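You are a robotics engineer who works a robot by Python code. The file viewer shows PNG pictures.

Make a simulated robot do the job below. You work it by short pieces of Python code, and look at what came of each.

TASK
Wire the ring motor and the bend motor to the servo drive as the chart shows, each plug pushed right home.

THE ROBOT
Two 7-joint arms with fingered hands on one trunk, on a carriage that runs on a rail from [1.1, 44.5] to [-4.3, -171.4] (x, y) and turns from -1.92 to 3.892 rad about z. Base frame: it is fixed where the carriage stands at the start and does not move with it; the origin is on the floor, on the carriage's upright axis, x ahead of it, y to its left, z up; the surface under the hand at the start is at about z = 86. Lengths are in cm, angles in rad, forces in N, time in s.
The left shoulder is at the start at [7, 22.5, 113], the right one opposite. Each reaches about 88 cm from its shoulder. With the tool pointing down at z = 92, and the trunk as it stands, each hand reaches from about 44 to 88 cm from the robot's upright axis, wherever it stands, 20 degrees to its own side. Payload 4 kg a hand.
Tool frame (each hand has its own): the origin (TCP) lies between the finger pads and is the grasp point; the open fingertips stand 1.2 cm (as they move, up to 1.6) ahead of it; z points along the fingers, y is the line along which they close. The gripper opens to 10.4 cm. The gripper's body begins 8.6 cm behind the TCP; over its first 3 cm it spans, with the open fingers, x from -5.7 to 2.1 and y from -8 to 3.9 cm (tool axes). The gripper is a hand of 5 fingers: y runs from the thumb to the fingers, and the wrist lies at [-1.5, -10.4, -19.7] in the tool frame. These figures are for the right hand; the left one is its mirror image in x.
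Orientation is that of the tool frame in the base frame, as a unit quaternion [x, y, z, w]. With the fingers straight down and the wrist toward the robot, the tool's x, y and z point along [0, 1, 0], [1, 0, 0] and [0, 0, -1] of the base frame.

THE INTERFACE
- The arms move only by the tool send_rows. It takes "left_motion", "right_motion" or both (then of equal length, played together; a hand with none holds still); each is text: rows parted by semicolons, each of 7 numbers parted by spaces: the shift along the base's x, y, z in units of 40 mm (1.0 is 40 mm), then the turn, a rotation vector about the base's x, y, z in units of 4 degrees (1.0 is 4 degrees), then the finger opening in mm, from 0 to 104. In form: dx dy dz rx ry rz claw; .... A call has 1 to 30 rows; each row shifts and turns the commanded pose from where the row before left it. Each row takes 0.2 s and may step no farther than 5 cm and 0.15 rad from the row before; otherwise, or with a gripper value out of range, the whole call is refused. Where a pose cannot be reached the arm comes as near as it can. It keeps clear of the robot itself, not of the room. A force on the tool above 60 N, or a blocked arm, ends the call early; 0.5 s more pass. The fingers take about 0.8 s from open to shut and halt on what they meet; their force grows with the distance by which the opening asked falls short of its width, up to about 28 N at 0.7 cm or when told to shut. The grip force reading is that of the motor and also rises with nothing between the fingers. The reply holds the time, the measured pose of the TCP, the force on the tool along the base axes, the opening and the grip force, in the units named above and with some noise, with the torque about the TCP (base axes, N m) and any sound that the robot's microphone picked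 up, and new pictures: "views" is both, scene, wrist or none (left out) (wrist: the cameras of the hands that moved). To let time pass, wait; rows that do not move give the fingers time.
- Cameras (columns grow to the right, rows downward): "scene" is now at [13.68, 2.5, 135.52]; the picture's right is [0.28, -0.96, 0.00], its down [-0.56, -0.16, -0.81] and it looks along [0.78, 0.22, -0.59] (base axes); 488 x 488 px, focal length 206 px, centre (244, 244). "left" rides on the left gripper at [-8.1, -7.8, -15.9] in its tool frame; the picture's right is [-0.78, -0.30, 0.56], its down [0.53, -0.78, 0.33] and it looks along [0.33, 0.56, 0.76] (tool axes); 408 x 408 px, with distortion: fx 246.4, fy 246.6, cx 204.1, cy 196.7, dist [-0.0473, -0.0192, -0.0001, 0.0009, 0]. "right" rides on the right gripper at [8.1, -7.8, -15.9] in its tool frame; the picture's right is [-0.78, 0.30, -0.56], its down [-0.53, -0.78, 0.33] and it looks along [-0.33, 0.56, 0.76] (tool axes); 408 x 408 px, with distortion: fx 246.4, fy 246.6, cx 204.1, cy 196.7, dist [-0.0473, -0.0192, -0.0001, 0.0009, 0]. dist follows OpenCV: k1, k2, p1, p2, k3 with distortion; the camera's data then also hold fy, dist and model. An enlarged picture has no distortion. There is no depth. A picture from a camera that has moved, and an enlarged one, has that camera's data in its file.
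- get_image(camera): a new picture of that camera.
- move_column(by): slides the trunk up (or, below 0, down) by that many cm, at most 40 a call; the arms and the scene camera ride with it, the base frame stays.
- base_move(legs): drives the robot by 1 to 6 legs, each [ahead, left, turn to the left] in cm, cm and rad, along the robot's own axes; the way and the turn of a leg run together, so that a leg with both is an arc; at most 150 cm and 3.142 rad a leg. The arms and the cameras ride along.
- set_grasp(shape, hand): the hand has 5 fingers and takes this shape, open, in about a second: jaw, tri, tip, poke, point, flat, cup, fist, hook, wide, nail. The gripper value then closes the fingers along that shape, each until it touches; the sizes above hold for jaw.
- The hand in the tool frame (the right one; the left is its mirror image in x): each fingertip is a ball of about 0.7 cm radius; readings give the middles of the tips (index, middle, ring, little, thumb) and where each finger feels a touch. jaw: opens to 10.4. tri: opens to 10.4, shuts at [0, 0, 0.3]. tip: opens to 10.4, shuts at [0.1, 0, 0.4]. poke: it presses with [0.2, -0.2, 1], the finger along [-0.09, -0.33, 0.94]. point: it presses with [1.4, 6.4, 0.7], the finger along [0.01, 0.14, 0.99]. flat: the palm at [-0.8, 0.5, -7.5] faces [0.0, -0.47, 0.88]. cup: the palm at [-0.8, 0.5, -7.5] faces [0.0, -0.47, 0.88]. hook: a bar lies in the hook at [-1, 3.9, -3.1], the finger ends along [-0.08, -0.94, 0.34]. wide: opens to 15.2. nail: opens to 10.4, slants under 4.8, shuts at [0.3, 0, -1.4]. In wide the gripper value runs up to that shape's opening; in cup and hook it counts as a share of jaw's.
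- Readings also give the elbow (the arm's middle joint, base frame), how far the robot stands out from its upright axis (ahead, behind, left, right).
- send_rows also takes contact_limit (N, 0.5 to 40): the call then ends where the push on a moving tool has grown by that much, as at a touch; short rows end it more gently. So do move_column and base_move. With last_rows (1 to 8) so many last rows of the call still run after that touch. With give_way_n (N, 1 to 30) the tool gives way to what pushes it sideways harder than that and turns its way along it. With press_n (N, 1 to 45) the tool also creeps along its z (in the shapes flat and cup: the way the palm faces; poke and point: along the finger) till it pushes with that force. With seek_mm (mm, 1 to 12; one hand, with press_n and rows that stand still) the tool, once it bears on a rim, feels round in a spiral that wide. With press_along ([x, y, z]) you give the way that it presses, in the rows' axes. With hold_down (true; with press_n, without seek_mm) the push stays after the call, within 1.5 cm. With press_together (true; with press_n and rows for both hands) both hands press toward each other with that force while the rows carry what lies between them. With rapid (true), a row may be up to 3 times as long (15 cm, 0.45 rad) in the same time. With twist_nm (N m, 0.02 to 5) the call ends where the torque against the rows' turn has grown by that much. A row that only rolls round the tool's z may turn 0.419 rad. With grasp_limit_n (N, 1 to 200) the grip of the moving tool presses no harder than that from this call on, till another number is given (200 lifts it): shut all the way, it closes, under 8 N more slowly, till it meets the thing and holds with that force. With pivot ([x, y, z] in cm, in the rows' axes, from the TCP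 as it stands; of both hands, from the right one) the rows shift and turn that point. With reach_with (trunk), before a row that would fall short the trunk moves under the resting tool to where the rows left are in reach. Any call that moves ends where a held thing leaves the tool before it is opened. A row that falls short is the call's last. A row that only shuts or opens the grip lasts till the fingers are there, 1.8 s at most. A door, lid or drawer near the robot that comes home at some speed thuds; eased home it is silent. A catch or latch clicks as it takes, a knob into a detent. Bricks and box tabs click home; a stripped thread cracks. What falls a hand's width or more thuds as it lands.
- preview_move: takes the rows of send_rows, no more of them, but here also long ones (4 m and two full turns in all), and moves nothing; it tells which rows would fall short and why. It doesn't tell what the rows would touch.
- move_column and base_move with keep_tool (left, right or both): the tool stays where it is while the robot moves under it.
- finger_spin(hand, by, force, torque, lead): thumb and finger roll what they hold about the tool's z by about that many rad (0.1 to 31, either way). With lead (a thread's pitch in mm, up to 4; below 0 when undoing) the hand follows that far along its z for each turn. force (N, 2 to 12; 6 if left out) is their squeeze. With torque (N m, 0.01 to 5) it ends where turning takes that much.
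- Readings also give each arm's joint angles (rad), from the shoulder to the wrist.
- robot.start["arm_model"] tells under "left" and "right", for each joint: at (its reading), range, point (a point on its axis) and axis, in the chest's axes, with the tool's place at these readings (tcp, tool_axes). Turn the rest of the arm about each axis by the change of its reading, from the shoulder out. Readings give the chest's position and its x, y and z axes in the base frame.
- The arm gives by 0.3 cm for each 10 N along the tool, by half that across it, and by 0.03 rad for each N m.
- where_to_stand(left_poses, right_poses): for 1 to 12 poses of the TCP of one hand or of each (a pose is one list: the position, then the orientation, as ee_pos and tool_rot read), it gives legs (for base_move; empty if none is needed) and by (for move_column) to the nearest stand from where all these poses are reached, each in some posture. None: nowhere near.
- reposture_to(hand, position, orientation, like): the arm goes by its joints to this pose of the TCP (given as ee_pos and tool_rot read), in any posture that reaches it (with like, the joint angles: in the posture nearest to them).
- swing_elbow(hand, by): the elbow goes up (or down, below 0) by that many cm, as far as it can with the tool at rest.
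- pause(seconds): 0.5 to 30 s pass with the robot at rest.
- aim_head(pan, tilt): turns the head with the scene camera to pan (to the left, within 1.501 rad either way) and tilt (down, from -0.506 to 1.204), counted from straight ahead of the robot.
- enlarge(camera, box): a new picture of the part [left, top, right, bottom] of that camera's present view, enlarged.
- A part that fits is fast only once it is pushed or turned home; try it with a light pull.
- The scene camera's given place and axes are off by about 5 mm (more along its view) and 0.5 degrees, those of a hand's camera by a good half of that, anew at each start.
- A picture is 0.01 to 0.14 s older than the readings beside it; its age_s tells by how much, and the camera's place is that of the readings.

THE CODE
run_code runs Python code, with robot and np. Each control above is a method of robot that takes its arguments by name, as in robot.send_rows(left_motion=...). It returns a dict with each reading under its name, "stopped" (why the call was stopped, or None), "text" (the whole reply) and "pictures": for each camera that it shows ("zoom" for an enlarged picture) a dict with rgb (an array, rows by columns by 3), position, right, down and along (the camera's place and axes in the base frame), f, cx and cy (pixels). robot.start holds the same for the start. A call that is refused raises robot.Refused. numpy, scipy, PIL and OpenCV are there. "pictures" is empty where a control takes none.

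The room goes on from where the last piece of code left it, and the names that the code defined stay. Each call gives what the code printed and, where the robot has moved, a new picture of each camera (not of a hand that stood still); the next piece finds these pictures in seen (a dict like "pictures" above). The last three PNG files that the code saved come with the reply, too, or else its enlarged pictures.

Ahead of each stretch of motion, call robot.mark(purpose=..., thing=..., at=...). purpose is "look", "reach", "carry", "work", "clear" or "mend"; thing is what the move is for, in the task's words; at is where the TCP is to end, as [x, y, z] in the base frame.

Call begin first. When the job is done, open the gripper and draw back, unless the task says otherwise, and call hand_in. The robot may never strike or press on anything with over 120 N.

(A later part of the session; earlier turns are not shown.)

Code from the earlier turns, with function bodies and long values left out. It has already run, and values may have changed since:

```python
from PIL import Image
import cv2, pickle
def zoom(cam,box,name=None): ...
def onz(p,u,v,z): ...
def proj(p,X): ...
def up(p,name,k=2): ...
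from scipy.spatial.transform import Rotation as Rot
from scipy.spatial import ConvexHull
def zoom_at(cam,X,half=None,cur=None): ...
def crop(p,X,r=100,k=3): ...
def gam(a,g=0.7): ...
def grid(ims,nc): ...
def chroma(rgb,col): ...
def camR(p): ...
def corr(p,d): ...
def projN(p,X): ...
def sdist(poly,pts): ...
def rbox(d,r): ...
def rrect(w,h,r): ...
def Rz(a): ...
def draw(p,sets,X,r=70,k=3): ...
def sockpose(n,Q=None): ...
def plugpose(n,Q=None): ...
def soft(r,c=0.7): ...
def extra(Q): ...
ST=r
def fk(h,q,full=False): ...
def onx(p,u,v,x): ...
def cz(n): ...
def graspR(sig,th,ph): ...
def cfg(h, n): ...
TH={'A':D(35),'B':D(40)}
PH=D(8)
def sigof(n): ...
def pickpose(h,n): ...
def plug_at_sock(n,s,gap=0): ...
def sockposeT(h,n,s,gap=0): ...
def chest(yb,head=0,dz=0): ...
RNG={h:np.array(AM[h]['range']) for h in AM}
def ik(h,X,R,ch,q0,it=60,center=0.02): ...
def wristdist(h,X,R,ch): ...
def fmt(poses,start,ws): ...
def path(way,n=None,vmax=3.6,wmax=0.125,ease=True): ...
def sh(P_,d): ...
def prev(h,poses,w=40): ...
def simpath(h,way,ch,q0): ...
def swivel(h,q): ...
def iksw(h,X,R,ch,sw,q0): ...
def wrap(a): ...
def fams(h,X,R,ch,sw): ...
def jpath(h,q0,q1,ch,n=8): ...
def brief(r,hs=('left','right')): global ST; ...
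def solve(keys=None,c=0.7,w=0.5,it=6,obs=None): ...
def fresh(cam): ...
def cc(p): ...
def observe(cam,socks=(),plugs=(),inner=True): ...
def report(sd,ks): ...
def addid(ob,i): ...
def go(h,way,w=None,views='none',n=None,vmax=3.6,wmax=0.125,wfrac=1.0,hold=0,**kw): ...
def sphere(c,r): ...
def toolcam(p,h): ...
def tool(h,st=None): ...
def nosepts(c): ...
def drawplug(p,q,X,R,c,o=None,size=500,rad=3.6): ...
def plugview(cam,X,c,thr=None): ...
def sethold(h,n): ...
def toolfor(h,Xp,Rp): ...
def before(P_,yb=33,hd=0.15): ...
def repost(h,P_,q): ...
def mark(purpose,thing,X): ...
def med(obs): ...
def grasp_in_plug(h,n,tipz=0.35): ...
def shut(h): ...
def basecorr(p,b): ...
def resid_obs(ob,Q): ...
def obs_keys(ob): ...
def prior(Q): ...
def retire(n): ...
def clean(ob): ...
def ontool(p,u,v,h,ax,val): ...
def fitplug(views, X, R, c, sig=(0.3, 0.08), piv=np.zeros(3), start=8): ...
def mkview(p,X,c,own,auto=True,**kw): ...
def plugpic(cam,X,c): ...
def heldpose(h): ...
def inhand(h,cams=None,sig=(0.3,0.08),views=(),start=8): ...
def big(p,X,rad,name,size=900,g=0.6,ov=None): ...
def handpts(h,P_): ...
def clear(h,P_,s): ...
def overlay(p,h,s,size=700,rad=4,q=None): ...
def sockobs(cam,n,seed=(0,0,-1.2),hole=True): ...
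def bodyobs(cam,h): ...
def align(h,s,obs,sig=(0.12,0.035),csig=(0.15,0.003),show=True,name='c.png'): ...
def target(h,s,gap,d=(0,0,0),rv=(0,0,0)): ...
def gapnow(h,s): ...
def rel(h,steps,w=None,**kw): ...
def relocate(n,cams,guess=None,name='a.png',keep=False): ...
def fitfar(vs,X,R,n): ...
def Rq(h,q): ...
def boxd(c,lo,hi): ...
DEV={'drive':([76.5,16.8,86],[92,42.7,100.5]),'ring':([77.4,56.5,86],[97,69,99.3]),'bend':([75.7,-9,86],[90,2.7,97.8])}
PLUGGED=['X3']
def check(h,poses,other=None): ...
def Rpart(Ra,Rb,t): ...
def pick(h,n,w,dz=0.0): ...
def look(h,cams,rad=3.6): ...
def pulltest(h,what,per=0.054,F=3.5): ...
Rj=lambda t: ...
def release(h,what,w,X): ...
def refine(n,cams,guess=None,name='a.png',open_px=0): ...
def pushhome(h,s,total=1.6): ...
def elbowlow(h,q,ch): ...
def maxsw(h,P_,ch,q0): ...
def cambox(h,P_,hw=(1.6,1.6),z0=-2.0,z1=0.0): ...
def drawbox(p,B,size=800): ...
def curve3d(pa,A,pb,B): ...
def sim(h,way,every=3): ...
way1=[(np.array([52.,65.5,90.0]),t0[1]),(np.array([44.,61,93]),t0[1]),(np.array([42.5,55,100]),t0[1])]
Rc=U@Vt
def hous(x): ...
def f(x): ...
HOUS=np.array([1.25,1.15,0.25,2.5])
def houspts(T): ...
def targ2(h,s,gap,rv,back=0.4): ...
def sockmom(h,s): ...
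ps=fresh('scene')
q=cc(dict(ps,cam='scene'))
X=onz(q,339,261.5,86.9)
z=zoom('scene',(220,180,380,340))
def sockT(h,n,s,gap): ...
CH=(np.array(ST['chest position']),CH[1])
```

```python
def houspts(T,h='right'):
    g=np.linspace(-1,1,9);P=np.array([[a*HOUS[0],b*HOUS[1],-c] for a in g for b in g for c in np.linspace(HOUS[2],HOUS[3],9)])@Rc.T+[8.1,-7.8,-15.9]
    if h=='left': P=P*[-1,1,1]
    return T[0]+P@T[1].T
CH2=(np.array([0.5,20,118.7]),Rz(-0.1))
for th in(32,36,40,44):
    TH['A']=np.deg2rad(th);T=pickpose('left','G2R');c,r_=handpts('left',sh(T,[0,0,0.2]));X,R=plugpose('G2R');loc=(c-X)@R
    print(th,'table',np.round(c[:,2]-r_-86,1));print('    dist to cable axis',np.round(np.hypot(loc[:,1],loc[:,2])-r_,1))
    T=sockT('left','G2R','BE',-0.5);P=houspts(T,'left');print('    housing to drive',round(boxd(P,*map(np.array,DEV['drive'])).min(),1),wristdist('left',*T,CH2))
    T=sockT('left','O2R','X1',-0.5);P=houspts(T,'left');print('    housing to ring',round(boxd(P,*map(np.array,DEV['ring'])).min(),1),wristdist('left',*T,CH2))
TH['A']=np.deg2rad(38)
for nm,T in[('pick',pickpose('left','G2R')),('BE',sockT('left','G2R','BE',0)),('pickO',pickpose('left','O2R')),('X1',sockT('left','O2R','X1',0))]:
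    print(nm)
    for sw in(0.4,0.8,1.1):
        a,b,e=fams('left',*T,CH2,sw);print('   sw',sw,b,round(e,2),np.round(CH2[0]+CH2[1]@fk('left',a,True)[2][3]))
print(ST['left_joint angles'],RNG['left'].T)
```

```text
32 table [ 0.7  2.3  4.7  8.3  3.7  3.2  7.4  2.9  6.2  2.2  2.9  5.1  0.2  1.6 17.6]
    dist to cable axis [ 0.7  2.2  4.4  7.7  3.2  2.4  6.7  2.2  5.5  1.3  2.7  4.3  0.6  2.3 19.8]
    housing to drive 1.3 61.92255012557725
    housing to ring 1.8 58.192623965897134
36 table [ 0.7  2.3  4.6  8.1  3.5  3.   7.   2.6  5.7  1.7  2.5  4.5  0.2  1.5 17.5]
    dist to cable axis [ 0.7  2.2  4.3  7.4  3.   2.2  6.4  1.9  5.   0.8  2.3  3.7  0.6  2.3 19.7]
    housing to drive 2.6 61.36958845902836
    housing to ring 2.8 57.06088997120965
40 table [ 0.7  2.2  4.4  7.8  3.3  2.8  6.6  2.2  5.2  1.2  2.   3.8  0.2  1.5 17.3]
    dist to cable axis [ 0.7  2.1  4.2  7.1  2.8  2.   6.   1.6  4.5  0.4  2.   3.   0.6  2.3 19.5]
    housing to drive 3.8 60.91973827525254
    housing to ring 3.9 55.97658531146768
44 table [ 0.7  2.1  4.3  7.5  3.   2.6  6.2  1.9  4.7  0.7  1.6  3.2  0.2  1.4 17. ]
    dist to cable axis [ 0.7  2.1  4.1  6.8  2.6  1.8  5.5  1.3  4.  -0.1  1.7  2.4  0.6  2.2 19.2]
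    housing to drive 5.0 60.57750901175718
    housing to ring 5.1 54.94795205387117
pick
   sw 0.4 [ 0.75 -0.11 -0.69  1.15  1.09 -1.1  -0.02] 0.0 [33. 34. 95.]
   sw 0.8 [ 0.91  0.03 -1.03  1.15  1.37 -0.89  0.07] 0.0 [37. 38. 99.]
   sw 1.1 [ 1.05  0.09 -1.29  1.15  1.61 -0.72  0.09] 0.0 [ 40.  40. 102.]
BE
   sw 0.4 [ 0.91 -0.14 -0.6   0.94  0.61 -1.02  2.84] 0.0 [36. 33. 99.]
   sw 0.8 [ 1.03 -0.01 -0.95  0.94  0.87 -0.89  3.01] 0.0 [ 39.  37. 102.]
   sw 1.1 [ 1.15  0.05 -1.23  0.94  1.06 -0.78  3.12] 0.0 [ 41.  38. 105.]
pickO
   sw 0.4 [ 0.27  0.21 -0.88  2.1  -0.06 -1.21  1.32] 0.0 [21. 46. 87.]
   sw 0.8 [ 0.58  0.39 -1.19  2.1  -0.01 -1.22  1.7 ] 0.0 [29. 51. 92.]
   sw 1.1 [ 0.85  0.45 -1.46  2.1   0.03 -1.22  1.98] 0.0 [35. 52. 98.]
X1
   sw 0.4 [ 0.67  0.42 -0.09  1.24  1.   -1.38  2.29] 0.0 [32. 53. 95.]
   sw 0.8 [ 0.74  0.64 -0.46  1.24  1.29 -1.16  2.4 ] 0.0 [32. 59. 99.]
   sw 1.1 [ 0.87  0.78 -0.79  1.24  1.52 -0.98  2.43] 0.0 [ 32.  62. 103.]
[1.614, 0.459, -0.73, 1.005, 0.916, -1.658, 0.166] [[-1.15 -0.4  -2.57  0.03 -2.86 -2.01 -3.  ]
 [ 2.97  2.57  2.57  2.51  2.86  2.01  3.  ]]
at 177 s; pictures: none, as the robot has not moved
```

```python
for y0,ph,zc in[(15,-0.1,118.7),(10,-0.1,118.7),(10,-0.2,118.7),(5,-0.2,118.7),(5,-0.1,118.7),(12,0,118.7),(10,-0.1,114)]:
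    C=(np.array([1.1-0.025*(44.5-y0),y0,zc]),Rz(ph));print('stand',y0,ph,zc)
    for nm,T in[('pick',pickpose('left','G2R')),('BE',sockT('left','G2R','BE',-0.5)),('pickO',pickpose('left','O2R')),('X1',sockT('left','O2R','X1',-0.5))]:
        a,b,e=fams('left',*T,C,0.85);print('   ',nm,b,round(e,2),np.round(C[0]+C[1]@fk('left',a,True)[2][3]),round(wristdist('left',*T,C),1))
```

```text
stand 15 -0.1 118.7
    pick [ 0.88  0.16 -1.02  1.29  1.42 -0.91  0.07] 0.0 [37. 38. 98.] 55.2
    BE [ 1.01  0.12 -0.96  1.05  0.94 -0.91  2.98] 0.0 [ 39.  36. 102.] 59.2
    pickO [ 0.51  0.53 -1.11  2.2   0.04 -1.16  1.66] 0.0 [27. 51. 93.] 33.7
    X1 [ 0.77  0.7  -0.47  1.13  1.4  -1.17  2.27] 0.0 [ 31.  56. 101.] 57.8
stand 10 -0.1 118.7
    pick [ 0.83  0.27 -0.96  1.39  1.44 -0.96  0.04] 0.0 [35. 37. 97.] 53.3
    BE [ 0.97  0.23 -0.91  1.15  0.97 -0.95  2.93] 0.0 [ 38.  35. 101.] 57.5
    pickO [ 0.37  0.64 -0.93  2.27  0.11 -1.08  1.54] 0.0 [22. 50. 93.] 31.7
    X1 [ 0.79  0.74 -0.44  1.02  1.46 -1.21  2.14] 0.0 [ 31.  52. 102.] 59.5
stand 10 -0.2 118.7
    pick [ 0.76  0.39 -0.87  1.5   1.4  -0.96  0.09] 0.0 [36. 37. 96.] 51.1
    BE [ 0.9   0.36 -0.83  1.28  0.94 -0.98  2.99] 0.0 [ 39.  36. 100.] 55.3
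    pickO [ 0.23  0.71 -0.8   2.33  0.07 -1.09  1.55] 0.0 [23. 50. 93.] 29.7
    X1 [ 0.62  0.84 -0.25  1.12  1.46 -1.23  2.17] 0.0 [ 31.  52. 101.] 58.0
stand 5 -0.2 118.7
    pick [ 0.69  0.48 -0.78  1.57  1.45 -1.02  0.03] 0.0 [35. 36. 96.] 49.6
    BE [ 0.84  0.45 -0.76  1.35  0.99 -1.    2.92] 0.0 [38. 34. 99.] 54.1
    pickO [-0.01  0.74 -0.51  2.37  0.21 -0.99  1.36] 0.0 [17. 47. 93.] 28.5
    X1 [ 0.67  0.87 -0.24  0.98  1.51 -1.28  2.03] 0.0 [ 32.  48. 102.] 60.2
stand 5 -0.1 118.7
    pick [ 0.77  0.37 -0.88  1.46  1.48 -1.02 -0.01] 0.0 [34. 35. 97.] 51.8
    BE [ 0.92  0.33 -0.85  1.23  1.02 -0.98  2.87] 0.0 [ 37.  33. 100.] 56.3
    pickO [ 0.17  0.72 -0.69  2.31  0.23 -1.    1.37] 0.0 [18. 47. 93.] 30.3
    X1 [ 0.85  0.76 -0.43  0.87  1.52 -1.26  2.  ] 0.0 [ 32.  47. 103.] 61.6
stand 12 0 118.7
    pick [ 0.9   0.1  -1.05  1.23  1.48 -0.94 -0.02] 0.0 [35. 36. 98.] 56.2
    BE [ 1.04  0.04 -0.98  0.96  1.01 -0.9   2.87] 0.0 [ 37.  34. 103.] 60.4
    pickO [ 0.53  0.52 -1.1   2.17  0.12 -1.09  1.57] 0.0 [23. 50. 93.] 34.3
    X1 [ 0.92  0.6  -0.6   0.95  1.46 -1.18  2.15] 0.0 [ 31.  53. 103.] 60.6
stand 10 -0.1 114
    pick [ 0.88  0.28 -0.93  1.46  1.43 -1.02  0.14] 0.0 [36. 37. 94.] 51.9
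    BE [ 1.02  0.24 -0.89  1.21  0.98 -1.03  2.98] 0.0 [39. 35. 98.] 56.5
    pickO [ 0.45  0.63 -0.89  2.35  0.21 -1.22  1.52] 0.0 [25. 49. 89.] 29.3
    X1 [ 0.85  0.77 -0.45  1.09  1.47 -1.27  2.23] 0.0 [32. 53. 99.] 58.5
at 177 s; pictures: none, as the robot has not moved
```

```python
TH['A']=np.deg2rad(36)
Xt,Rt=tool('right');RA=way1[0][1]
wayout=[(Xt+[-1.6,-2.8,0.2],Rt),(Xt+[-4,-4.2,4],Rt),(np.array([65.,15,102]),Rpart(Rt,RA,0.3)),(np.array([59.,17,108]),Rpart(Rt,RA,0.8))]
sim('right',wayout);ps=path([tool('right')]+wayout);print(len(ps));check('right',ps);prev('right',ps,31)
print(min(boxd(houspts(T),*map(np.array,DEV['bend'])).min() for T in ps))
T=wayout[-1];dR=Rz(-0.3);Xn=dR@(T[0]-[0.76,30.6,0])+[0.24,10,0];Rn=dR@T[1];print(Xn)
cam=Xn+Rn@[8.1,-7.8,-15.9]
for P in([75,0,91],[52,-6,87],[45,6.5,87]):
    d=(Rn@Rc).T@(np.array(P)-cam);print(P,204+246*d[:2]/d[2],np.linalg.norm(d))
```

```text
2 [72. 16. 93.] [ 0.52  1.09 -0.53  1.57  1.67 -0.9   2.72] 0.0 elbow [ 33. -14. 105.] wrist [ 61.   1. 106.]
5 [68. 15. 99.] [ 0.52  1.25 -0.5   1.77  1.63 -0.94  2.65] 0.0 elbow [ 31. -17. 110.] wrist [ 58.   1. 112.]
8 [ 65.  15. 102.] [ 0.54  1.35 -0.49  1.9   1.54 -0.99  2.5 ] 0.0 elbow [ 30. -18. 112.] wrist [ 55.   1. 116.]
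11 [ 63.  15. 104.] [ 0.58  1.41 -0.49  2.01  1.44 -1.04  2.34] 0.0 elbow [ 29. -19. 114.] wrist [ 52.   3. 119.]
14 [ 61.  16. 106.] [ 0.63  1.44 -0.48  2.12  1.32 -1.1   2.18] 0.0 elbow [ 29. -19. 115.] wrist [ 49.   4. 121.]
17 [ 60.  16. 108.] [ 0.68  1.43 -0.48  2.21  1.19 -1.16  2.  ] 0.0 elbow [ 29. -19. 116.] wrist [ 47.   6. 123.]
20 [ 59.  17. 108.] [ 0.71  1.42 -0.48  2.25  1.13 -1.19  1.9 ] 0.0 elbow [ 29. -19. 115.] wrist [ 46.   7. 123.]
21
{'table': (1.5, 'row', 0, 'pt', 3), 'drive': (0.6, 'row', 0, 'pt', 12), 'ring': (36.9, 'row', 0, 'pt', 12), 'bend': (1.8, 'row', 0, 'pt', 14), 'X3': (6.1, 'row', 0, 'pt', 0), 'X3cab': (6.7, 'row', 0, 'pt', 0), 'X2': (11.8, 'row', 0, 'pt', 0), 'X2cab': (12.6, 'row', 0, 'pt', 0), 'RP': (44.7, 'row', 0, 'pt', 0), 'RPcab': (45.5, 'row', 0, 'pt', 0), 'RE': (39.0, 'row', 0, 'pt', 0), 'REcab': (39.5, 'row', 0, 'pt', 0), 'X4': (0.1, 'row', 0, 'pt', 0), 'X4cab': (1.1, 'row', 0, 'pt', 0)}
right every row is in reach
right fingertips at the last pose, as now bent (base frame): [[60.1, 17.0, 107.5], [57.3, 12.7, 111.7], [56.2, 11.3, 111.1], [55.5, 10.3, 110.7], [57.4, 17.1, 107.7]]
1.8878575958969037
[ 51.86 -20.2  108.  ]
[75, 0, 91] [ 61.33 222.99] 50.616253926364706
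[52, -6, 87] [145.5  334.11] 42.65731643003043
[45, 6.5, 87] [ 81.42 435.63] 48.05967191552453
at 177 s; pictures: scene
```

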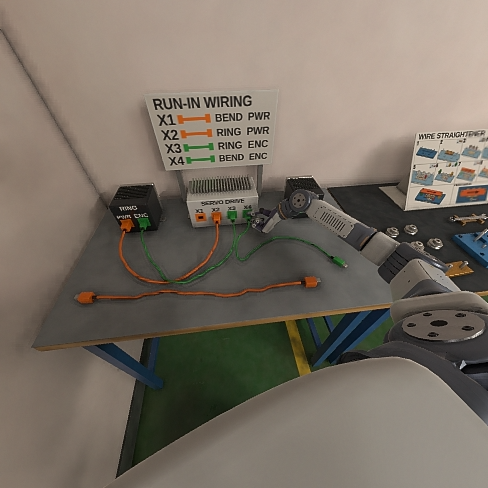

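```python
mark('clear','let go of green plug in X4',wayout[-1][0])
r=rel('right',[(0.15,0,0),(0,0,0)],w=31)
Xt,Rt=tool('right');wayout[0]=(Xt+[-1.6,-2.8,0.2],Rt);wayout[1]=(Xt+[-4,-4.2,4],Rt)
r=go('right',wayout,w=38)
fresh('scene');z=zoom_at('scene',sockpose('X4')[0],41);up(z,'a.png',2)
refine('G2R',['scene'],name='g2r.png')
```

```text
t 177.7 stopped: None | robot [0.95, 30.57, 0.301] chest [0.66, 30.64, 118.68] out [76.6, 84.6, 44.0, 216.1]
  right pos [74.72, 20.09, 91.15] F [0.1, 0.8, -0.2] T [0.02, 0.01, -0.04] w 3.55 grip 0.2 q [0.642, 0.934, -0.616, 1.431, 1.576, -0.911, 2.71] elbow [35.56, -9.83, 102.8]
    tips [0.15, 2.56, 0.43] [-0.38, -2.33, 0.25]
  * right joints allow a turn about the tool's z of [1.396, -1.92]
t 182.3 stopped: None | robot [0.95, 30.57, 0.301] chest [0.69, 30.64, 118.68] out [76.6, 84.6, 44.0, 216.1]
  right pos [59.01, 17.01, 107.85] F [-0.4, -0.2, -1.3] T [0.0, 0.0, 0.0] w 3.88 grip 0.1 q [0.7, 1.414, -0.48, 2.248, 1.115, -1.192, 1.906] elbow [29.5, -18.77, 115.05]
    tips [0.05, 2.63, 0.32] [0.01, -2.65, 0.32]
  * right joints allow a turn about the tool's z of [1.396, -0.873]
  rows 21 err [0.06 0.04 0.04] [0.002, -0.001, -0.001]
G2R [51.69 -5.85 -2.58] sd [0.1  0.14] 1.0931720301664656 inl 0.89 slack [0. 0.]
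at 182 s; pictures: scene, right, a.png, g2r.png
```

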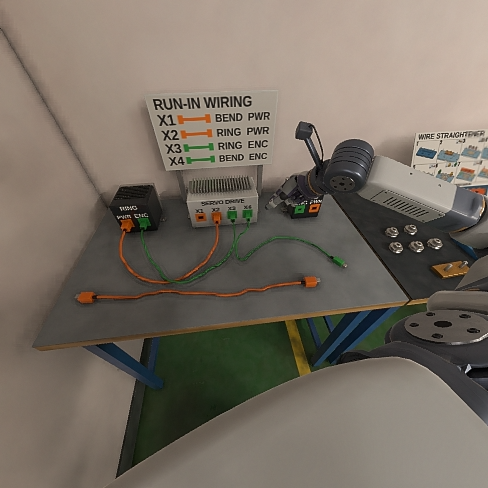

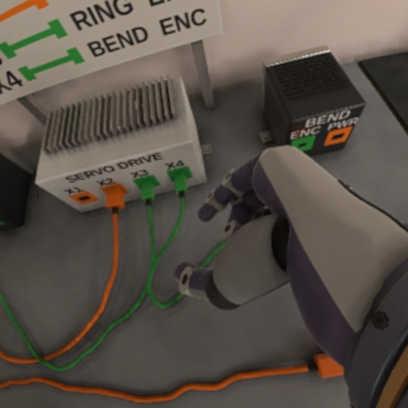

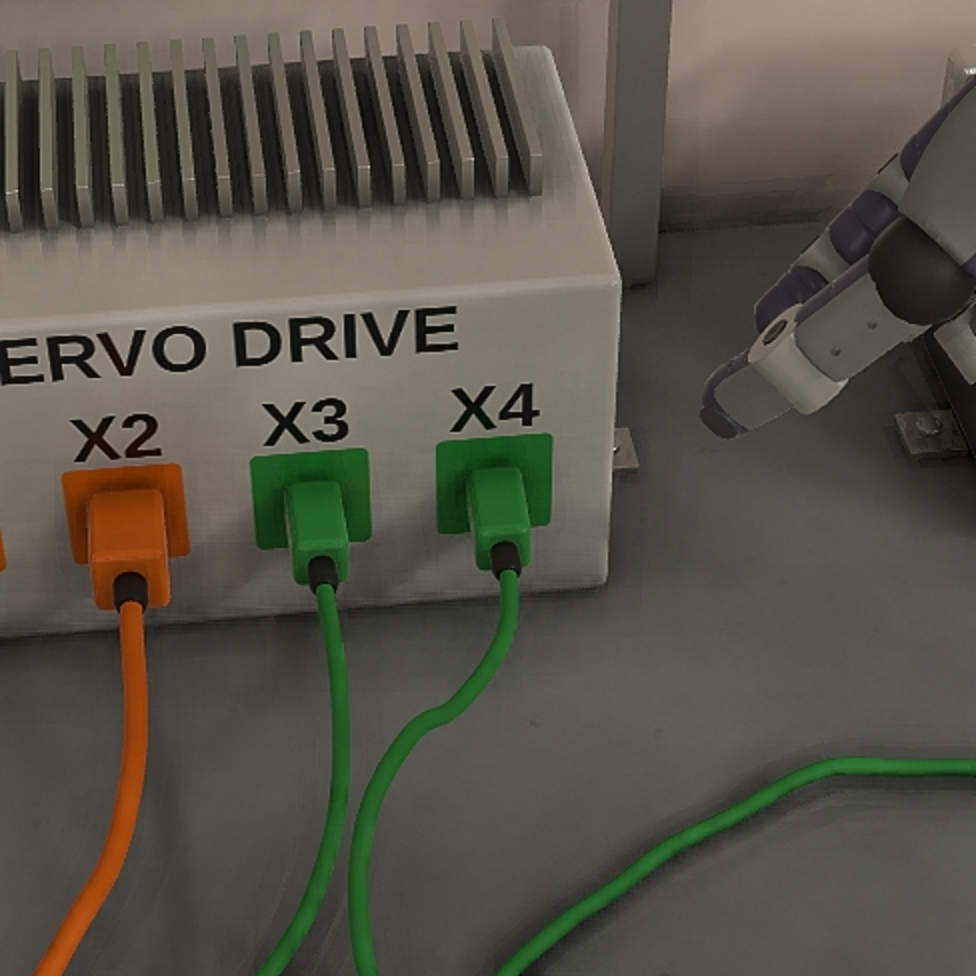

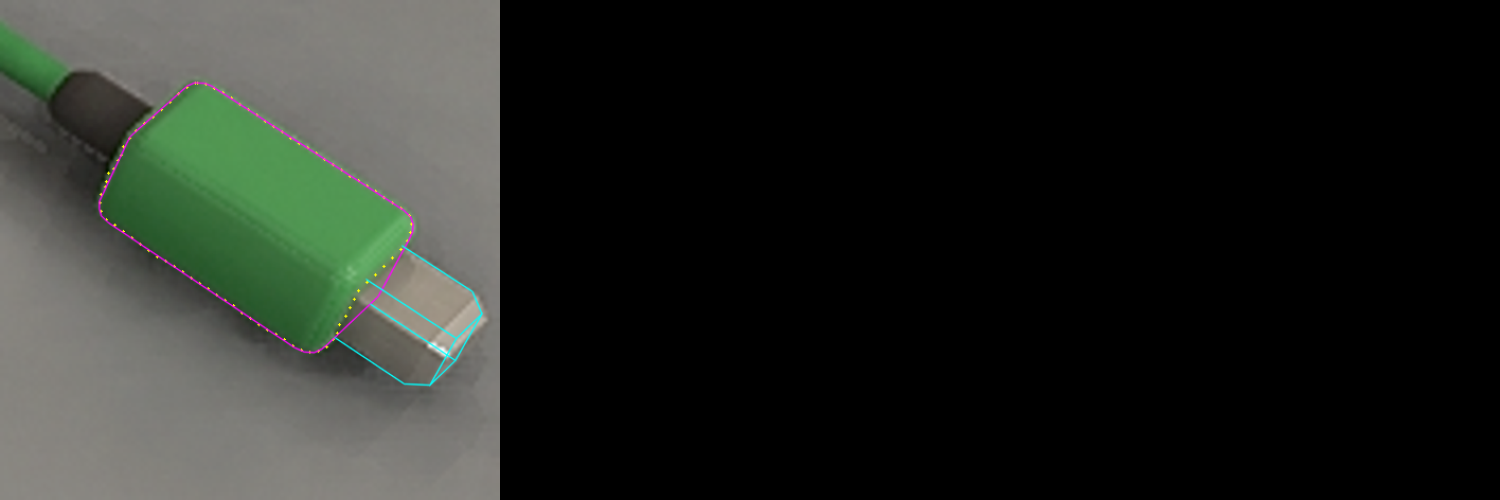

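```python
def drive(y,ph):
    x0,y0,p0=ST['robot x, y, heading'];d=np.array([(y-y0)*0.025,y-y0,0]);th=ph-p0
    b=Rz(p0+th/2).T@d*((th/2)/np.sin(th/2) if abs(th)>1e-3 else 1)
    r=robot.base_move(legs=[[round(float(b[0]),2),round(float(b[1]),2),round(th,3)]]);brief(r);return r
mark('reach','free plug of the bend ENC cable (green)',pickpose('left','G2R')[0])
r=drive(10,0.0)
print([k for k in r if 'chest' in k],[r[k] for k in r if 'chest' in k])
```

```text
t 184.6 stopped: None | robot [0.21, 9.91, 0.004] chest [0.12, 9.94, 118.82] out [76.7, 22.8, 56.9, 203.7]
  left pos [71.93, 36.6, 122.32] F [-0.4, 0.5, -0.5] T [-0.01, -0.02, -0.01] w 3.52 grip 0.0 q [1.614, 0.459, -0.73, 1.005, 0.916, -1.658, 0.166] elbow [38.08, 46.39, 121.72]
    tips [-0.01, 2.56, 0.44] [-0.04, -2.72, 0.4]
  right pos [51.81, -20.21, 107.93] F [0.8, 0.5, -0.5] T [-0.02, -0.01, 0.01] w 3.88 grip 0.1 q [0.7, 1.414, -0.478, 2.244, 1.117, -1.192, 1.906] elbow [12.85, -46.06, 115.06]
    tips [0.05, 2.63, 0.32] [0.01, -2.65, 0.32]
['chest position', 'chest axes'] [[0.12, 9.94, 118.82], [[1.0, 0.0045, -0.0002], [-0.0045, 1.0, -0.0007], [0.0002, 0.0007, 1.0]]]
at 185 s; pictures: scene, right, left
```

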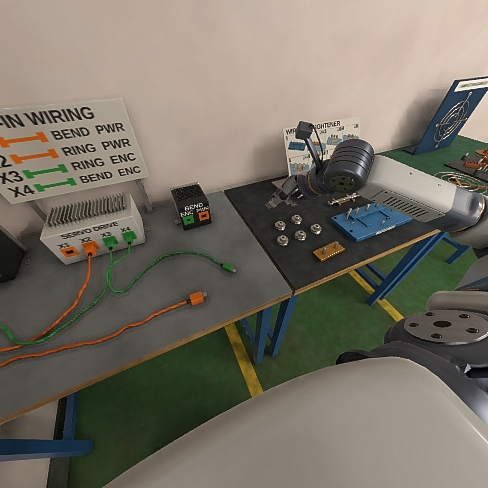

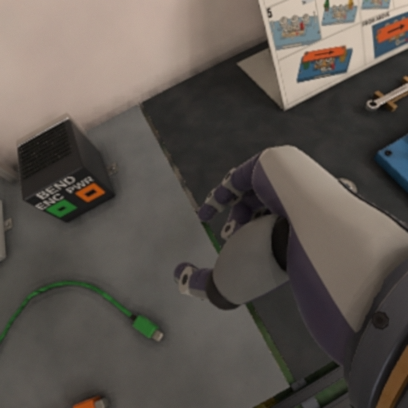

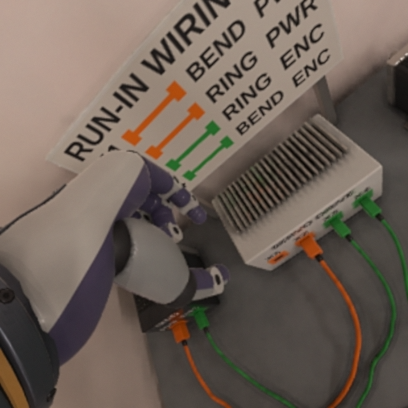

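```python
CH=(np.array(r['chest position']),np.array(r['chest axes']).T)
fresh('scene');fresh('right')
refine('G2R',['scene','right'],name='g2r.png')
pk=pickpose('left','G2R');Xt,Rt=tool('left')
pre=sh(pk,[0,0,3.2])
way=[(np.array([60,12,108.]),Rpart(Rt,pk[1],0.7)),(pk[0]+[0.5,1,9],pk[1]),pre]
sim('left',way);ps=path([tool('left')]+way);print(len(ps));check('left',ps);prev('left',ps,31)
```

```text
G2R [51.68 -5.88 -2.58] sd [0.08 0.07] 0.43147894838895495 inl 0.80 slack [-0.    0.03  0.01 -0.  ]
2 [ 69.  32. 120.] [ 1.53  0.48 -0.72  1.15  1.05 -1.66  0.23] 0.0 elbow [ 38.  47. 119.] wrist [ 61.  37. 139.]
5 [ 65.  23. 115.] [ 1.38  0.47 -0.71  1.34  1.22 -1.6   0.31] 0.0 elbow [ 38.  47. 114.] wrist [ 59.  33. 134.]
8 [ 62.  15. 110.] [ 1.24  0.43 -0.73  1.45  1.34 -1.47  0.31] 0.0 elbow [ 37.  45. 110.] wrist [ 58.  29. 128.]
11 [ 58.   7. 105.] [ 1.13  0.33 -0.79  1.49  1.39 -1.33  0.29] 0.0 elbow [ 37.  42. 106.] wrist [ 57.  23. 121.]
14 [ 54.  -2. 100.] [ 1.04  0.2  -0.89  1.46  1.38 -1.19  0.24] 0.0 elbow [ 37.  38. 103.] wrist [ 56.  15. 115.]
17 [52. -5. 93.] [ 0.94  0.14 -0.94  1.36  1.41 -1.08  0.09] 0.0 elbow [ 35.  36. 100.] wrist [ 55.  12. 107.]
19 [52. -5. 91.] [ 0.9   0.13 -0.96  1.33  1.4  -1.04  0.04] 0.0 elbow [34. 35. 99.] wrist [ 55.  12. 104.]
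20
{'table': (3.2, 'row', 19, 'pt', 12), 'drive': (14.5, 'row', 10, 'pt', 9), 'ring': (30.1, 'row', 0, 'pt', 0), 'bend': (14.3, 'row', 16, 'pt', 11), 'X3': (19.4, 'row', 19, 'pt', 15), 'X3cab': (15.5, 'row', 19, 'pt', 15), 'X2': (22.9, 'row', 19, 'pt', 15), 'X2cab': (19.9, 'row', 19, 'pt', 15), 'RP': (40.1, 'row', 0, 'pt', 12), 'RPcab': (41.1, 'row', 0, 'pt', 12), 'RE': (36.6, 'row', 0, 'pt', 12), 'REcab': (37.1, 'row', 0, 'pt', 12), 'X4': (16.7, 'row', 19, 'pt', 15), 'X4cab': (12.0, 'row', 19, 'pt', 15)}
left every row is in reach
left fingertips at the last pose, as now bent (base frame): [[53.4, -7.9, 90.5], [54.4, -3.0, 93.7], [55.6, -1.7, 93.4], [56.6, -0.8, 93.3], [50.3, -3.7, 89.9]]
at 185 s; pictures: scene, g2r.png
```

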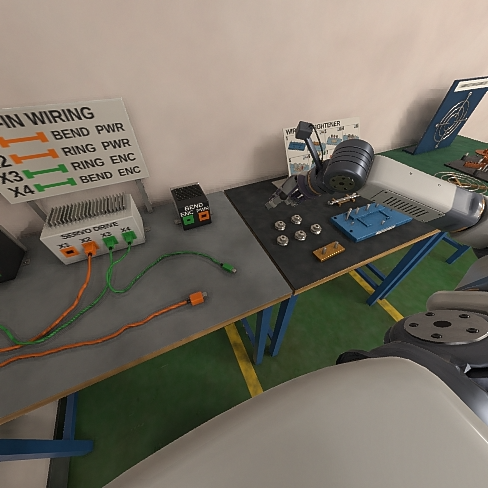

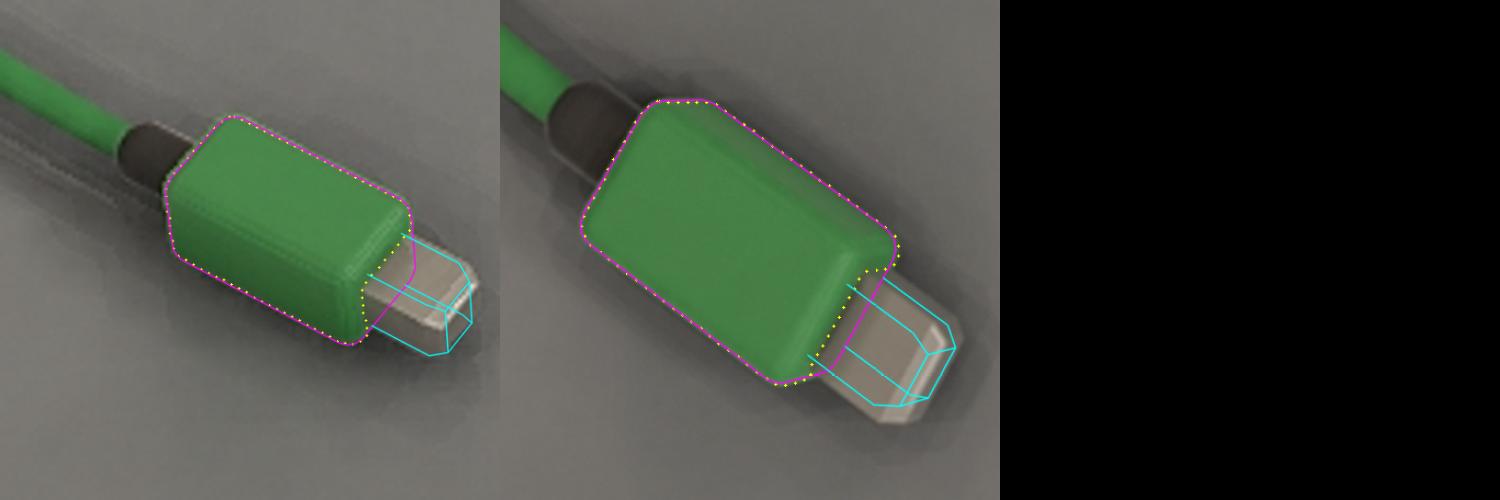

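```python
print(PH)
X,R=plugpose('G2R');ims=[]
for cam in('scene','right'):
    p=plugpic(cam,X,'g');q=cc(p)
    r_=int(p['f']*3.4/np.linalg.norm(X-p['position']));u,v=map(int,proj(q,X+R[:,0]*0.8));k=600/(2*r_)
    for roll in(0,90):
        R2=R@Rot.from_euler('x',roll,degrees=True).as_matrix()
        im=np.ascontiguousarray(gam(np.array(Image.fromarray(p['rgb']).crop((u-r_,v-r_,u+r_,v+r_)).resize((600,600),Image.BICUBIC)),0.6))
        a=(projN(q,X+nosepts('g')@R2.T)-[u-r_,v-r_])*k;a=a[ConvexHull(a).vertices];cv2.polylines(im,[(a*16).astype(np.int32)],True,(0,255,255),1,cv2.LINE_AA,4);ims.append(im)
Image.fromarray(grid(ims,2)).save('roll.png')
```

```text
0.13962634015954636
at 185 s; pictures: roll.png
```

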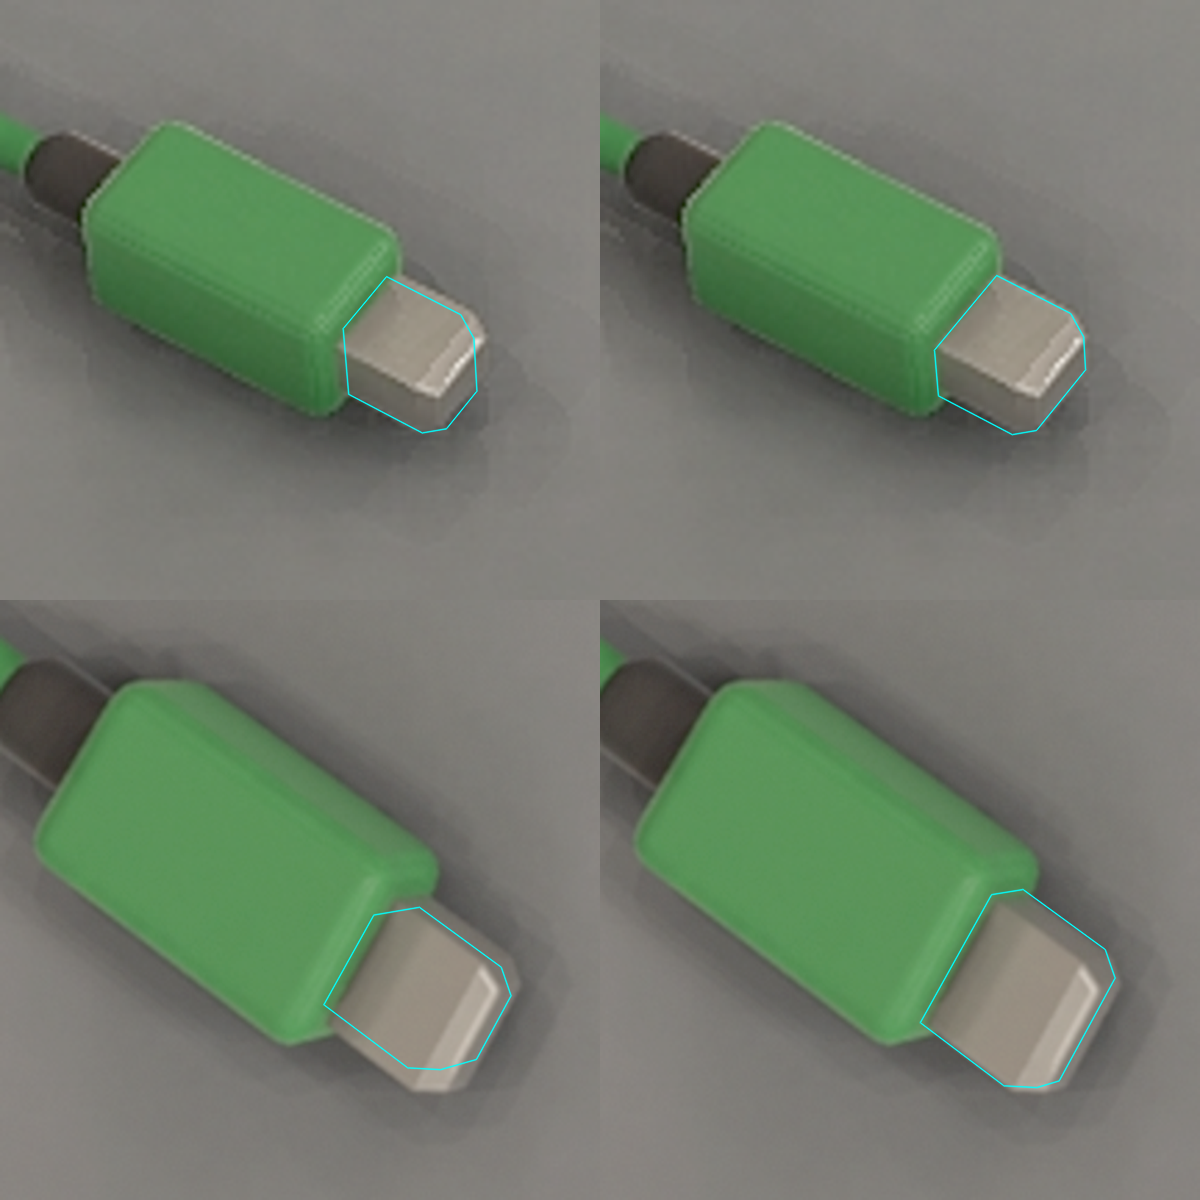

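```python
def flatT(sig,th,ph,X,yaw):
    Rg=graspR(sig,np.deg2rad(th),np.deg2rad(ph));t=np.array([-0.45,0,0.22])-Rg[:,2]*0.35;R=Rz(yaw);return X+R@t,R@Rg
X0=plugpose('G2R')[0];X1=plug_at_sock('G2R','BE',-0.4)[0]
def scan(h,sig,th,C,sws=(0.5,0.9)):
    print(h,sig,th,C[0],round(np.arctan2(C[1][1,0],C[1][0,0]),2))
    for f in(0,0.33,0.66,1):
        T=flatT(sig,th,8,X0+(X1-X0)*f+[0,0,8*np.sin(np.pi*f)],-2.58+2.555*f)
        for sw in sws:
            a,b,e=fams(h,*T,C,sw);print('   f',f,'sw',sw,b,'| other q5,q7',a[[4,6]],round(e,2),np.round(C[0]+C[1]@fk(h,a,True)[2][3]),round(wristdist(h,*T,C),1))
scan('left',1,32,(np.array([0.1,3,118.8]),Rz(-0.2)),(0.9,))
scan('left',1,32,(np.array([0.1,9.9,118.8]),Rz(-0.35)),(0.9,))
scan('right',-1,30,CH,(0.6,1.1))
scan('right',1,40,CH,(0.6,))
```

```text
left 1 32 [  0.1   3.  118.8] -0.2
   f 0 sw 0.9 [ 0.69  0.54 -0.8   1.65  1.38 -1.01  0.05] | other q5,q7 [-1.76 -3.09] 0.0 [34. 36. 97.] 47.8
   f 0.33 sw 0.9 [ 0.75  0.57 -0.8   1.95  0.54 -1.17  1.25] | other q5,q7 [-2.61 -1.89] 0.0 [35. 36. 98.] 40.4
   f 0.66 sw 0.9 [ 0.94  0.32 -0.98  1.72  0.05 -1.74  1.93] | other q5,q7 [-3.09 -1.21] 0.0 [ 40.  27. 100.] 46.1
   f 1 sw 0.9 [ 1.2  -0.18 -1.03  0.57 -0.02 -1.83  2.51] | other q5,q7 [ 3.12 -0.63] 0.0 [ 41.  10. 108.] 64.5
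left 1 32 [  0.1   9.9 118.8] -0.35
   f 0 sw 0.9 [ 0.65  0.57 -0.77  1.69  1.26 -0.95  0.21] | other q5,q7 [-1.88 -2.93] 0.0 [38. 38. 96.] 46.7
   f 0.33 sw 0.9 [ 0.74  0.58 -0.8   1.97  0.43 -1.24  1.38] | other q5,q7 [-2.71 -1.76] 0.0 [40. 38. 98.] 39.8
   f 0.66 sw 0.9 [ 0.95  0.33 -0.97  1.69  0.02 -1.83  2.  ] | other q5,q7 [-3.13 -1.14] 0.0 [ 43.  28. 101.] 46.7
   f 1 sw 0.9 [ 1.24 -0.17 -1.01  0.46 -0.   -1.84  2.57] | other q5,q7 [ 3.14 -0.57] 0.0 [ 42.  11. 109.] 65.2
right -1 30 [  0.12   9.94 118.82] 0.0
   f 0 sw 0.6 [ 1.01  0.18 -0.58  0.74  1.34 -2.21 -1.39] | other q5,q7 [-1.8   1.75] 0.0 [ 37. -18. 102.] 63.0
   f 0 sw 1.1 [ 1.14  0.3  -1.08  0.74  1.81 -2.02 -1.4 ] | other q5,q7 [-1.34  1.75] 0.0 [ 38. -21. 106.] 63.0
   f 0.33 sw 0.6 [ 1.41 -0.21 -0.63  0.12  0.57 -2.38 -2.49] | other q5,q7 [-2.57  0.66] 0.1 [ 40.  -4. 115.] 69.5
   f 0.33 sw 1.1 [ 1.43 -0.19 -1.09  0.12  1.05 -2.36 -2.46] | other q5,q7 [-2.09  0.68] 0.1 [ 40.  -4. 115.] 69.5
   f 0.66 sw 0.6 [ 1.42 -0.36 -0.72  0.12 -0.   -2.15  2.93] | other q5,q7 [ 3.14 -0.22] 0.08 [ 38.   1. 116.] 68.9
   f 0.66 sw 1.1 [ 1.44 -0.35 -1.13  0.12  0.43 -2.14  2.96] | other q5,q7 [-2.71 -0.19] 0.08 [ 38.   1. 116.] 68.9
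   f 1 sw 0.6 [ 1.1  -0.19 -0.76  0.68 -0.33 -1.77  2.29] | other q5,q7 [ 2.82 -0.85] 0.0 [ 37.  -5. 105.] 63.6
   f 1 sw 1.1 [ 1.23 -0.11 -1.22  0.68  0.18 -1.78  2.47] | other q5,q7 [-2.96 -0.68] 0.0 [ 39.  -7. 108.] 63.6
right 1 40 [  0.12   9.94 118.82] 0.0
   f 0 sw 0.6 [ 0.79  0.01 -0.85  1.29 -0.4  -2.41  0.98] | other q5,q7 [ 2.74 -2.16] 0.0 [ 32. -11.  96.] 55.1
   f 0.33 sw 0.6 [ 0.78  0.1  -0.81  1.68 -0.43 -1.98  0.32] | other q5,q7 [ 2.71 -2.82] 0.0 [ 32. -14.  96.] 47.1
   f 0.66 sw 0.6 [ 0.72  0.29 -0.62  1.79  0.13 -1.35 -0.27] | other q5,q7 [-3.01  2.87] 0.0 [ 30. -21.  95.] 44.3
   f 1 sw 0.6 [ 0.87  0.32 -0.52  1.16  1.23 -1.05 -1.6 ] | other q5,q7 [-1.91  1.54] 0.0 [ 33. -22.  99.] 57.4
at 185 s; pictures: none, as the robot has not moved
```

```python
for y0,ph in[(9.9,-0.3),(5,-0.25),(2,-0.2),(0,-0.25)]:
    C=(np.array([1.1-0.025*(44.5-y0),y0,118.8]),Rz(ph));print('stand',y0,ph)
    for nm,T in[('pick',flatT(1,38,0,X0,-2.58)),('BE',flatT(1,38,0,X1,-0.025)),('BE tilt32',flatT(1,31,0,X1,-0.025)),('pickO',pickpose('left','O2R')),('X1',sockT('left','O2R','X1',-0.5))]:
        a,b,e=fams('left',*T,C,0.85);print('   ',nm,b,round(e,2),np.round(C[0]+C[1]@fk('left',a,True)[2][3]),round(wristdist('left',*T,C),1))
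for ph in(8,4,0,-4):
    T=flatT(1,38,ph,X0,-2.58);c,r_=handpts('left',T);print(ph,np.round(c[:,2]-r_-86,1),(c[[0,12]]-X0)@Rz(-2.58))
check('left',[flatT(1,31,0,X1,-0.025)])
```

```text
stand 9.9 -0.3
    pick [ 0.75  0.45 -0.79  1.5   1.42 -1.11  0.1 ] 0.0 [39. 36. 97.] 51.1
    BE [ 1.13 -0.09 -0.99  0.77 -0.05 -1.83  2.62] 0.0 [ 42.  16. 105.] 62.7
    BE tilt32 [ 1.19 -0.12 -0.97  0.65  0.03 -1.83  2.53] 0.0 [ 42.  14. 107.] 63.9
    pickO [ 0.08  0.75 -0.66  2.4   0.04 -1.13  1.54] 0.0 [24. 49. 93.] 27.8
    X1 [ 0.44  0.91 -0.04  1.16  1.48 -1.28  2.12] 0.0 [ 32.  52. 101.] 57.4
stand 5 -0.25
    pick [ 0.72  0.49 -0.76  1.52  1.47 -1.16  0.03] 0.0 [37. 34. 97.] 50.7
    BE [ 1.09 -0.01 -0.99  0.92 -0.06 -1.86  2.58] 0.0 [ 42.  16. 104.] 60.9
    BE tilt32 [ 1.14 -0.04 -0.97  0.81  0.03 -1.86  2.49] 0.0 [ 42.  14. 106.] 62.2
    pickO [-0.08  0.75 -0.44  2.41  0.18 -1.02  1.36] 0.0 [18. 47. 93.] 27.5
    X1 [ 0.6   0.91 -0.15  0.97  1.53 -1.31  1.98] 0.0 [ 32.  48. 102.] 60.2
stand 2 -0.2
    pick [ 0.73  0.48 -0.76  1.5   1.5  -1.2  -0.02] 0.0 [35. 33. 97.] 51.0
    BE [ 1.07 -0.   -0.99  0.96 -0.06 -1.84  2.55] 0.0 [ 41.  15. 104.] 60.5
    BE tilt32 [ 1.13 -0.03 -0.97  0.85  0.02 -1.85  2.46] 0.0 [ 41.  14. 105.] 61.8
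    pickO [-0.12  0.74 -0.35  2.39  0.3  -0.98  1.23] 0.0 [15. 45. 93.] 28.0
    X1 [ 0.76  0.88 -0.28  0.8   1.56 -1.33  1.88] 0.0 [ 33.  45. 104.] 62.3
stand 0 -0.25
    pick [ 0.65  0.57 -0.65  1.57  1.51 -1.22 -0.03] 0.0 [35. 32. 96.] 49.6
    BE [ 1.02  0.13 -0.95  1.11 -0.07 -1.89  2.53] 0.0 [ 42.  15. 102.] 58.3
    BE tilt32 [ 1.08  0.1  -0.94  1.02  0.02 -1.91  2.45] 0.0 [ 42.  14. 104.] 59.6
    pickO [-0.31  0.7  -0.12  2.42  0.38 -0.94  1.1 ] 0.0 [12. 43. 93.] 27.1
    X1 [ 0.71  0.94 -0.2   0.76  1.57 -1.37  1.82] 0.0 [ 33.  43. 105.] 62.8
8 [ 0.5  2.   4.3  7.7  3.2  2.7  6.6  2.2  5.3  1.3  2.1  4.   0.   1.3 17.2] [[-0.53  1.29  0.32]
 [-0.35 -1.49  0.09]]
4 [ 0.4  1.9  4.2  7.6  3.1  2.7  6.5  2.1  5.2  1.2  2.2  3.9  0.1  1.5 17.8] [[-0.48  1.3   0.25]
 [-0.42 -1.5   0.18]]
0 [ 0.3  1.8  4.   7.5  3.   2.7  6.3  2.   5.1  1.2  2.2  3.8  0.2  1.6 18.3] [[-0.42  1.3   0.18]
 [-0.48 -1.5   0.26]]
-4 [ 0.2  1.7  3.8  7.3  2.8  2.7  6.1  1.9  4.9  1.2  2.3  3.7  0.2  1.8 18.7] [[-0.36  1.29  0.11]
 [-0.55 -1.49  0.34]]
{'table': (4.3, 'row', 0, 'pt', 12), 'drive': (13.6, 'row', 0, 'pt', 2), 'ring': (52.9, 'row', 0, 'pt', 3), 'bend': (0.6, 'row', 0, 'pt', 12), 'X3': (22.4, 'row', 0, 'pt', 2), 'X3cab': (23.0, 'row', 0, 'pt', 2), 'X2': (28.0, 'row', 0, 'pt', 2), 'X2cab': (28.9, 'row', 0, 'pt', 2), 'RP': (61.0, 'row', 0, 'pt', 2), 'RPcab': (61.7, 'row', 0, 'pt', 6), 'RE': (55.3, 'row', 0, 'pt', 2), 'REcab': (55.7, 'row', 0, 'pt', 6), 'X4': (16.5, 'row', 0, 'pt', 2), 'X4cab': (17.1, 'row', 0, 'pt', 2)}
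at 185 s; pictures: none, as the robot has not moved
```

```python
def flatT(sig,th,ph,X,yaw,skew=0.14):
    Rg=Rz(sig*skew)@graspR(sig,np.deg2rad(th),np.deg2rad(ph));t=np.array([-0.45,0,0.22])-Rg[:,2]*0.35;R=Rz(yaw);return X+R@t,R@Rg
for y0,ph,zc in[(5,-0.25,118.8),(2,-0.2,118.8),(0,-0.2,118.8),(-2,-0.15,118.8),(0,-0.2,122)]:
    C=(np.array([1.1-0.025*(44.5-y0),y0,zc]),Rz(ph));print('stand',y0,ph,zc)
    for nm,T in[('BE',flatT(1,40,0,X1,-0.025)),('BE tilt33',flatT(1,33,0,X1,-0.025)),('X1',sockT('left','O2R','X1',-0.5))]:
      for sw in (0.6,1.1):
        a,b,e=fams('left',*T,C,sw);print('   ',nm,sw,b,round(e,2),np.round(C[0]+C[1]@fk('left',a,True)[2][3]),round(wristdist('left',*T,C),1))
```

```text
stand 5 -0.25 118.8
    BE 0.6 [ 1.06 -0.15 -0.76  0.74 -0.33 -1.85  2.6 ] 0.0 [ 40.  11. 104.] 63.0
    BE 1.1 [ 1.21 -0.05 -1.22  0.74  0.19 -1.86  2.79] 0.0 [ 42.  14. 108.] 63.0
    BE tilt33 0.6 [ 1.13 -0.17 -0.74  0.63 -0.24 -1.85  2.53] 0.0 [ 40.  11. 106.] 64.0
    BE tilt33 1.1 [ 1.26 -0.09 -1.2   0.63  0.28 -1.85  2.7 ] 0.0 [ 43.  12. 109.] 64.0
    X1 0.6 [ 0.59  0.8   0.08  0.97  1.31 -1.43  1.96] 0.0 [ 33.  45. 100.] 60.2
    X1 1.1 [ 0.65  1.02 -0.42  0.97  1.75 -1.19  1.97] 0.0 [ 32.  50. 105.] 60.2
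stand 2 -0.2 118.8
    BE 0.6 [ 1.04 -0.14 -0.77  0.79 -0.33 -1.84  2.57] 0.0 [ 39.  11. 103.] 62.4
    BE 1.1 [ 1.2  -0.04 -1.22  0.79  0.19 -1.86  2.77] 0.0 [ 42.  13. 107.] 62.4
    BE tilt33 0.6 [ 1.11 -0.16 -0.75  0.69 -0.24 -1.85  2.5 ] 0.0 [ 40.  10. 105.] 63.5
    BE tilt33 1.1 [ 1.25 -0.07 -1.2   0.69  0.27 -1.85  2.68] 0.0 [ 42.  12. 109.] 63.5
    X1 0.6 [ 0.73  0.79 -0.03  0.81  1.33 -1.43  1.87] 0.0 [ 33.  43. 102.] 62.3
    X1 1.1 [ 0.82  0.97 -0.57  0.8   1.79 -1.23  1.87] 0.0 [ 32.  46. 106.] 62.3
stand 0 -0.2 118.8
    BE 0.6 [ 1.01 -0.08 -0.76  0.88 -0.34 -1.86  2.54] 0.0 [ 39.  11. 102.] 61.4
    BE 1.1 [ 1.18  0.03 -1.21  0.88  0.18 -1.88  2.77] 0.0 [ 42.  13. 107.] 61.4
    BE tilt33 0.6 [ 1.07 -0.1  -0.74  0.79 -0.25 -1.88  2.47] 0.0 [ 40.  10. 104.] 62.5
    BE tilt33 1.1 [ 1.23  0.   -1.2   0.79  0.27 -1.88  2.67] 0.0 [ 43.  12. 108.] 62.5
    X1 0.6 [ 0.96  0.79  2.96 -0.46 -1.78 -1.42  1.67] 0.0 [ 34.  41. 104.] 63.3
    X1 1.1 [ 0.87  0.96 -0.6   0.7   1.81 -1.27  1.79] 0.0 [ 33.  44. 107.] 63.3
stand -2 -0.15 118.8
    BE 0.6 [ 1.01 -0.11 -0.77  0.87 -0.34 -1.83  2.52] 0.0 [ 38.  10. 102.] 61.5
    BE 1.1 [ 1.18  0.01 -1.22  0.87  0.18 -1.85  2.74] 0.0 [ 41.  13. 107.] 61.5
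    BE tilt33 0.6 [ 1.08 -0.13 -0.75  0.77 -0.25 -1.85  2.45] 0.0 [ 39.   9. 104.] 62.7
    BE tilt33 1.1 [ 1.23 -0.03 -1.2   0.77  0.27 -1.85  2.65] 0.0 [ 42.  12. 108.] 62.7
    X1 0.6 [ 0.97  0.77 -0.2   0.49  1.36 -1.43  1.69] 0.0 [ 35.  39. 106.] 65.0
    X1 1.1 [ 1.05  0.87 -0.75  0.49  1.85 -1.31  1.68] 0.0 [ 34.  41. 109.] 65.0
stand 0 -0.2 122
    BE 0.6 [ 0.98 -0.1  -0.78  0.82 -0.34 -1.8   2.59] 0.0 [ 39.  10. 105.] 62.2
    BE 1.1 [ 1.15  0.01 -1.23  0.82  0.17 -1.82  2.8 ] 0.0 [ 42.  13. 109.] 62.2
    BE tilt33 0.6 [ 1.05 -0.12 -0.75  0.72 -0.25 -1.81  2.51] 0.0 [ 40.  10. 106.] 63.2
    BE tilt33 1.1 [ 1.19 -0.02 -1.21  0.72  0.26 -1.81  2.7 ] 0.0 [ 42.  12. 110.] 63.2
    X1 0.6 [ 0.79  0.78 -0.07  0.61  1.35 -1.4   1.72] 0.0 [ 34.  40. 106.] 64.2
    X1 1.1 [ 0.87  0.92 -0.6   0.61  1.83 -1.25  1.71] 0.0 [ 34.  43. 109.] 64.2
at 185 s; pictures: none, as the robot has not moved
```

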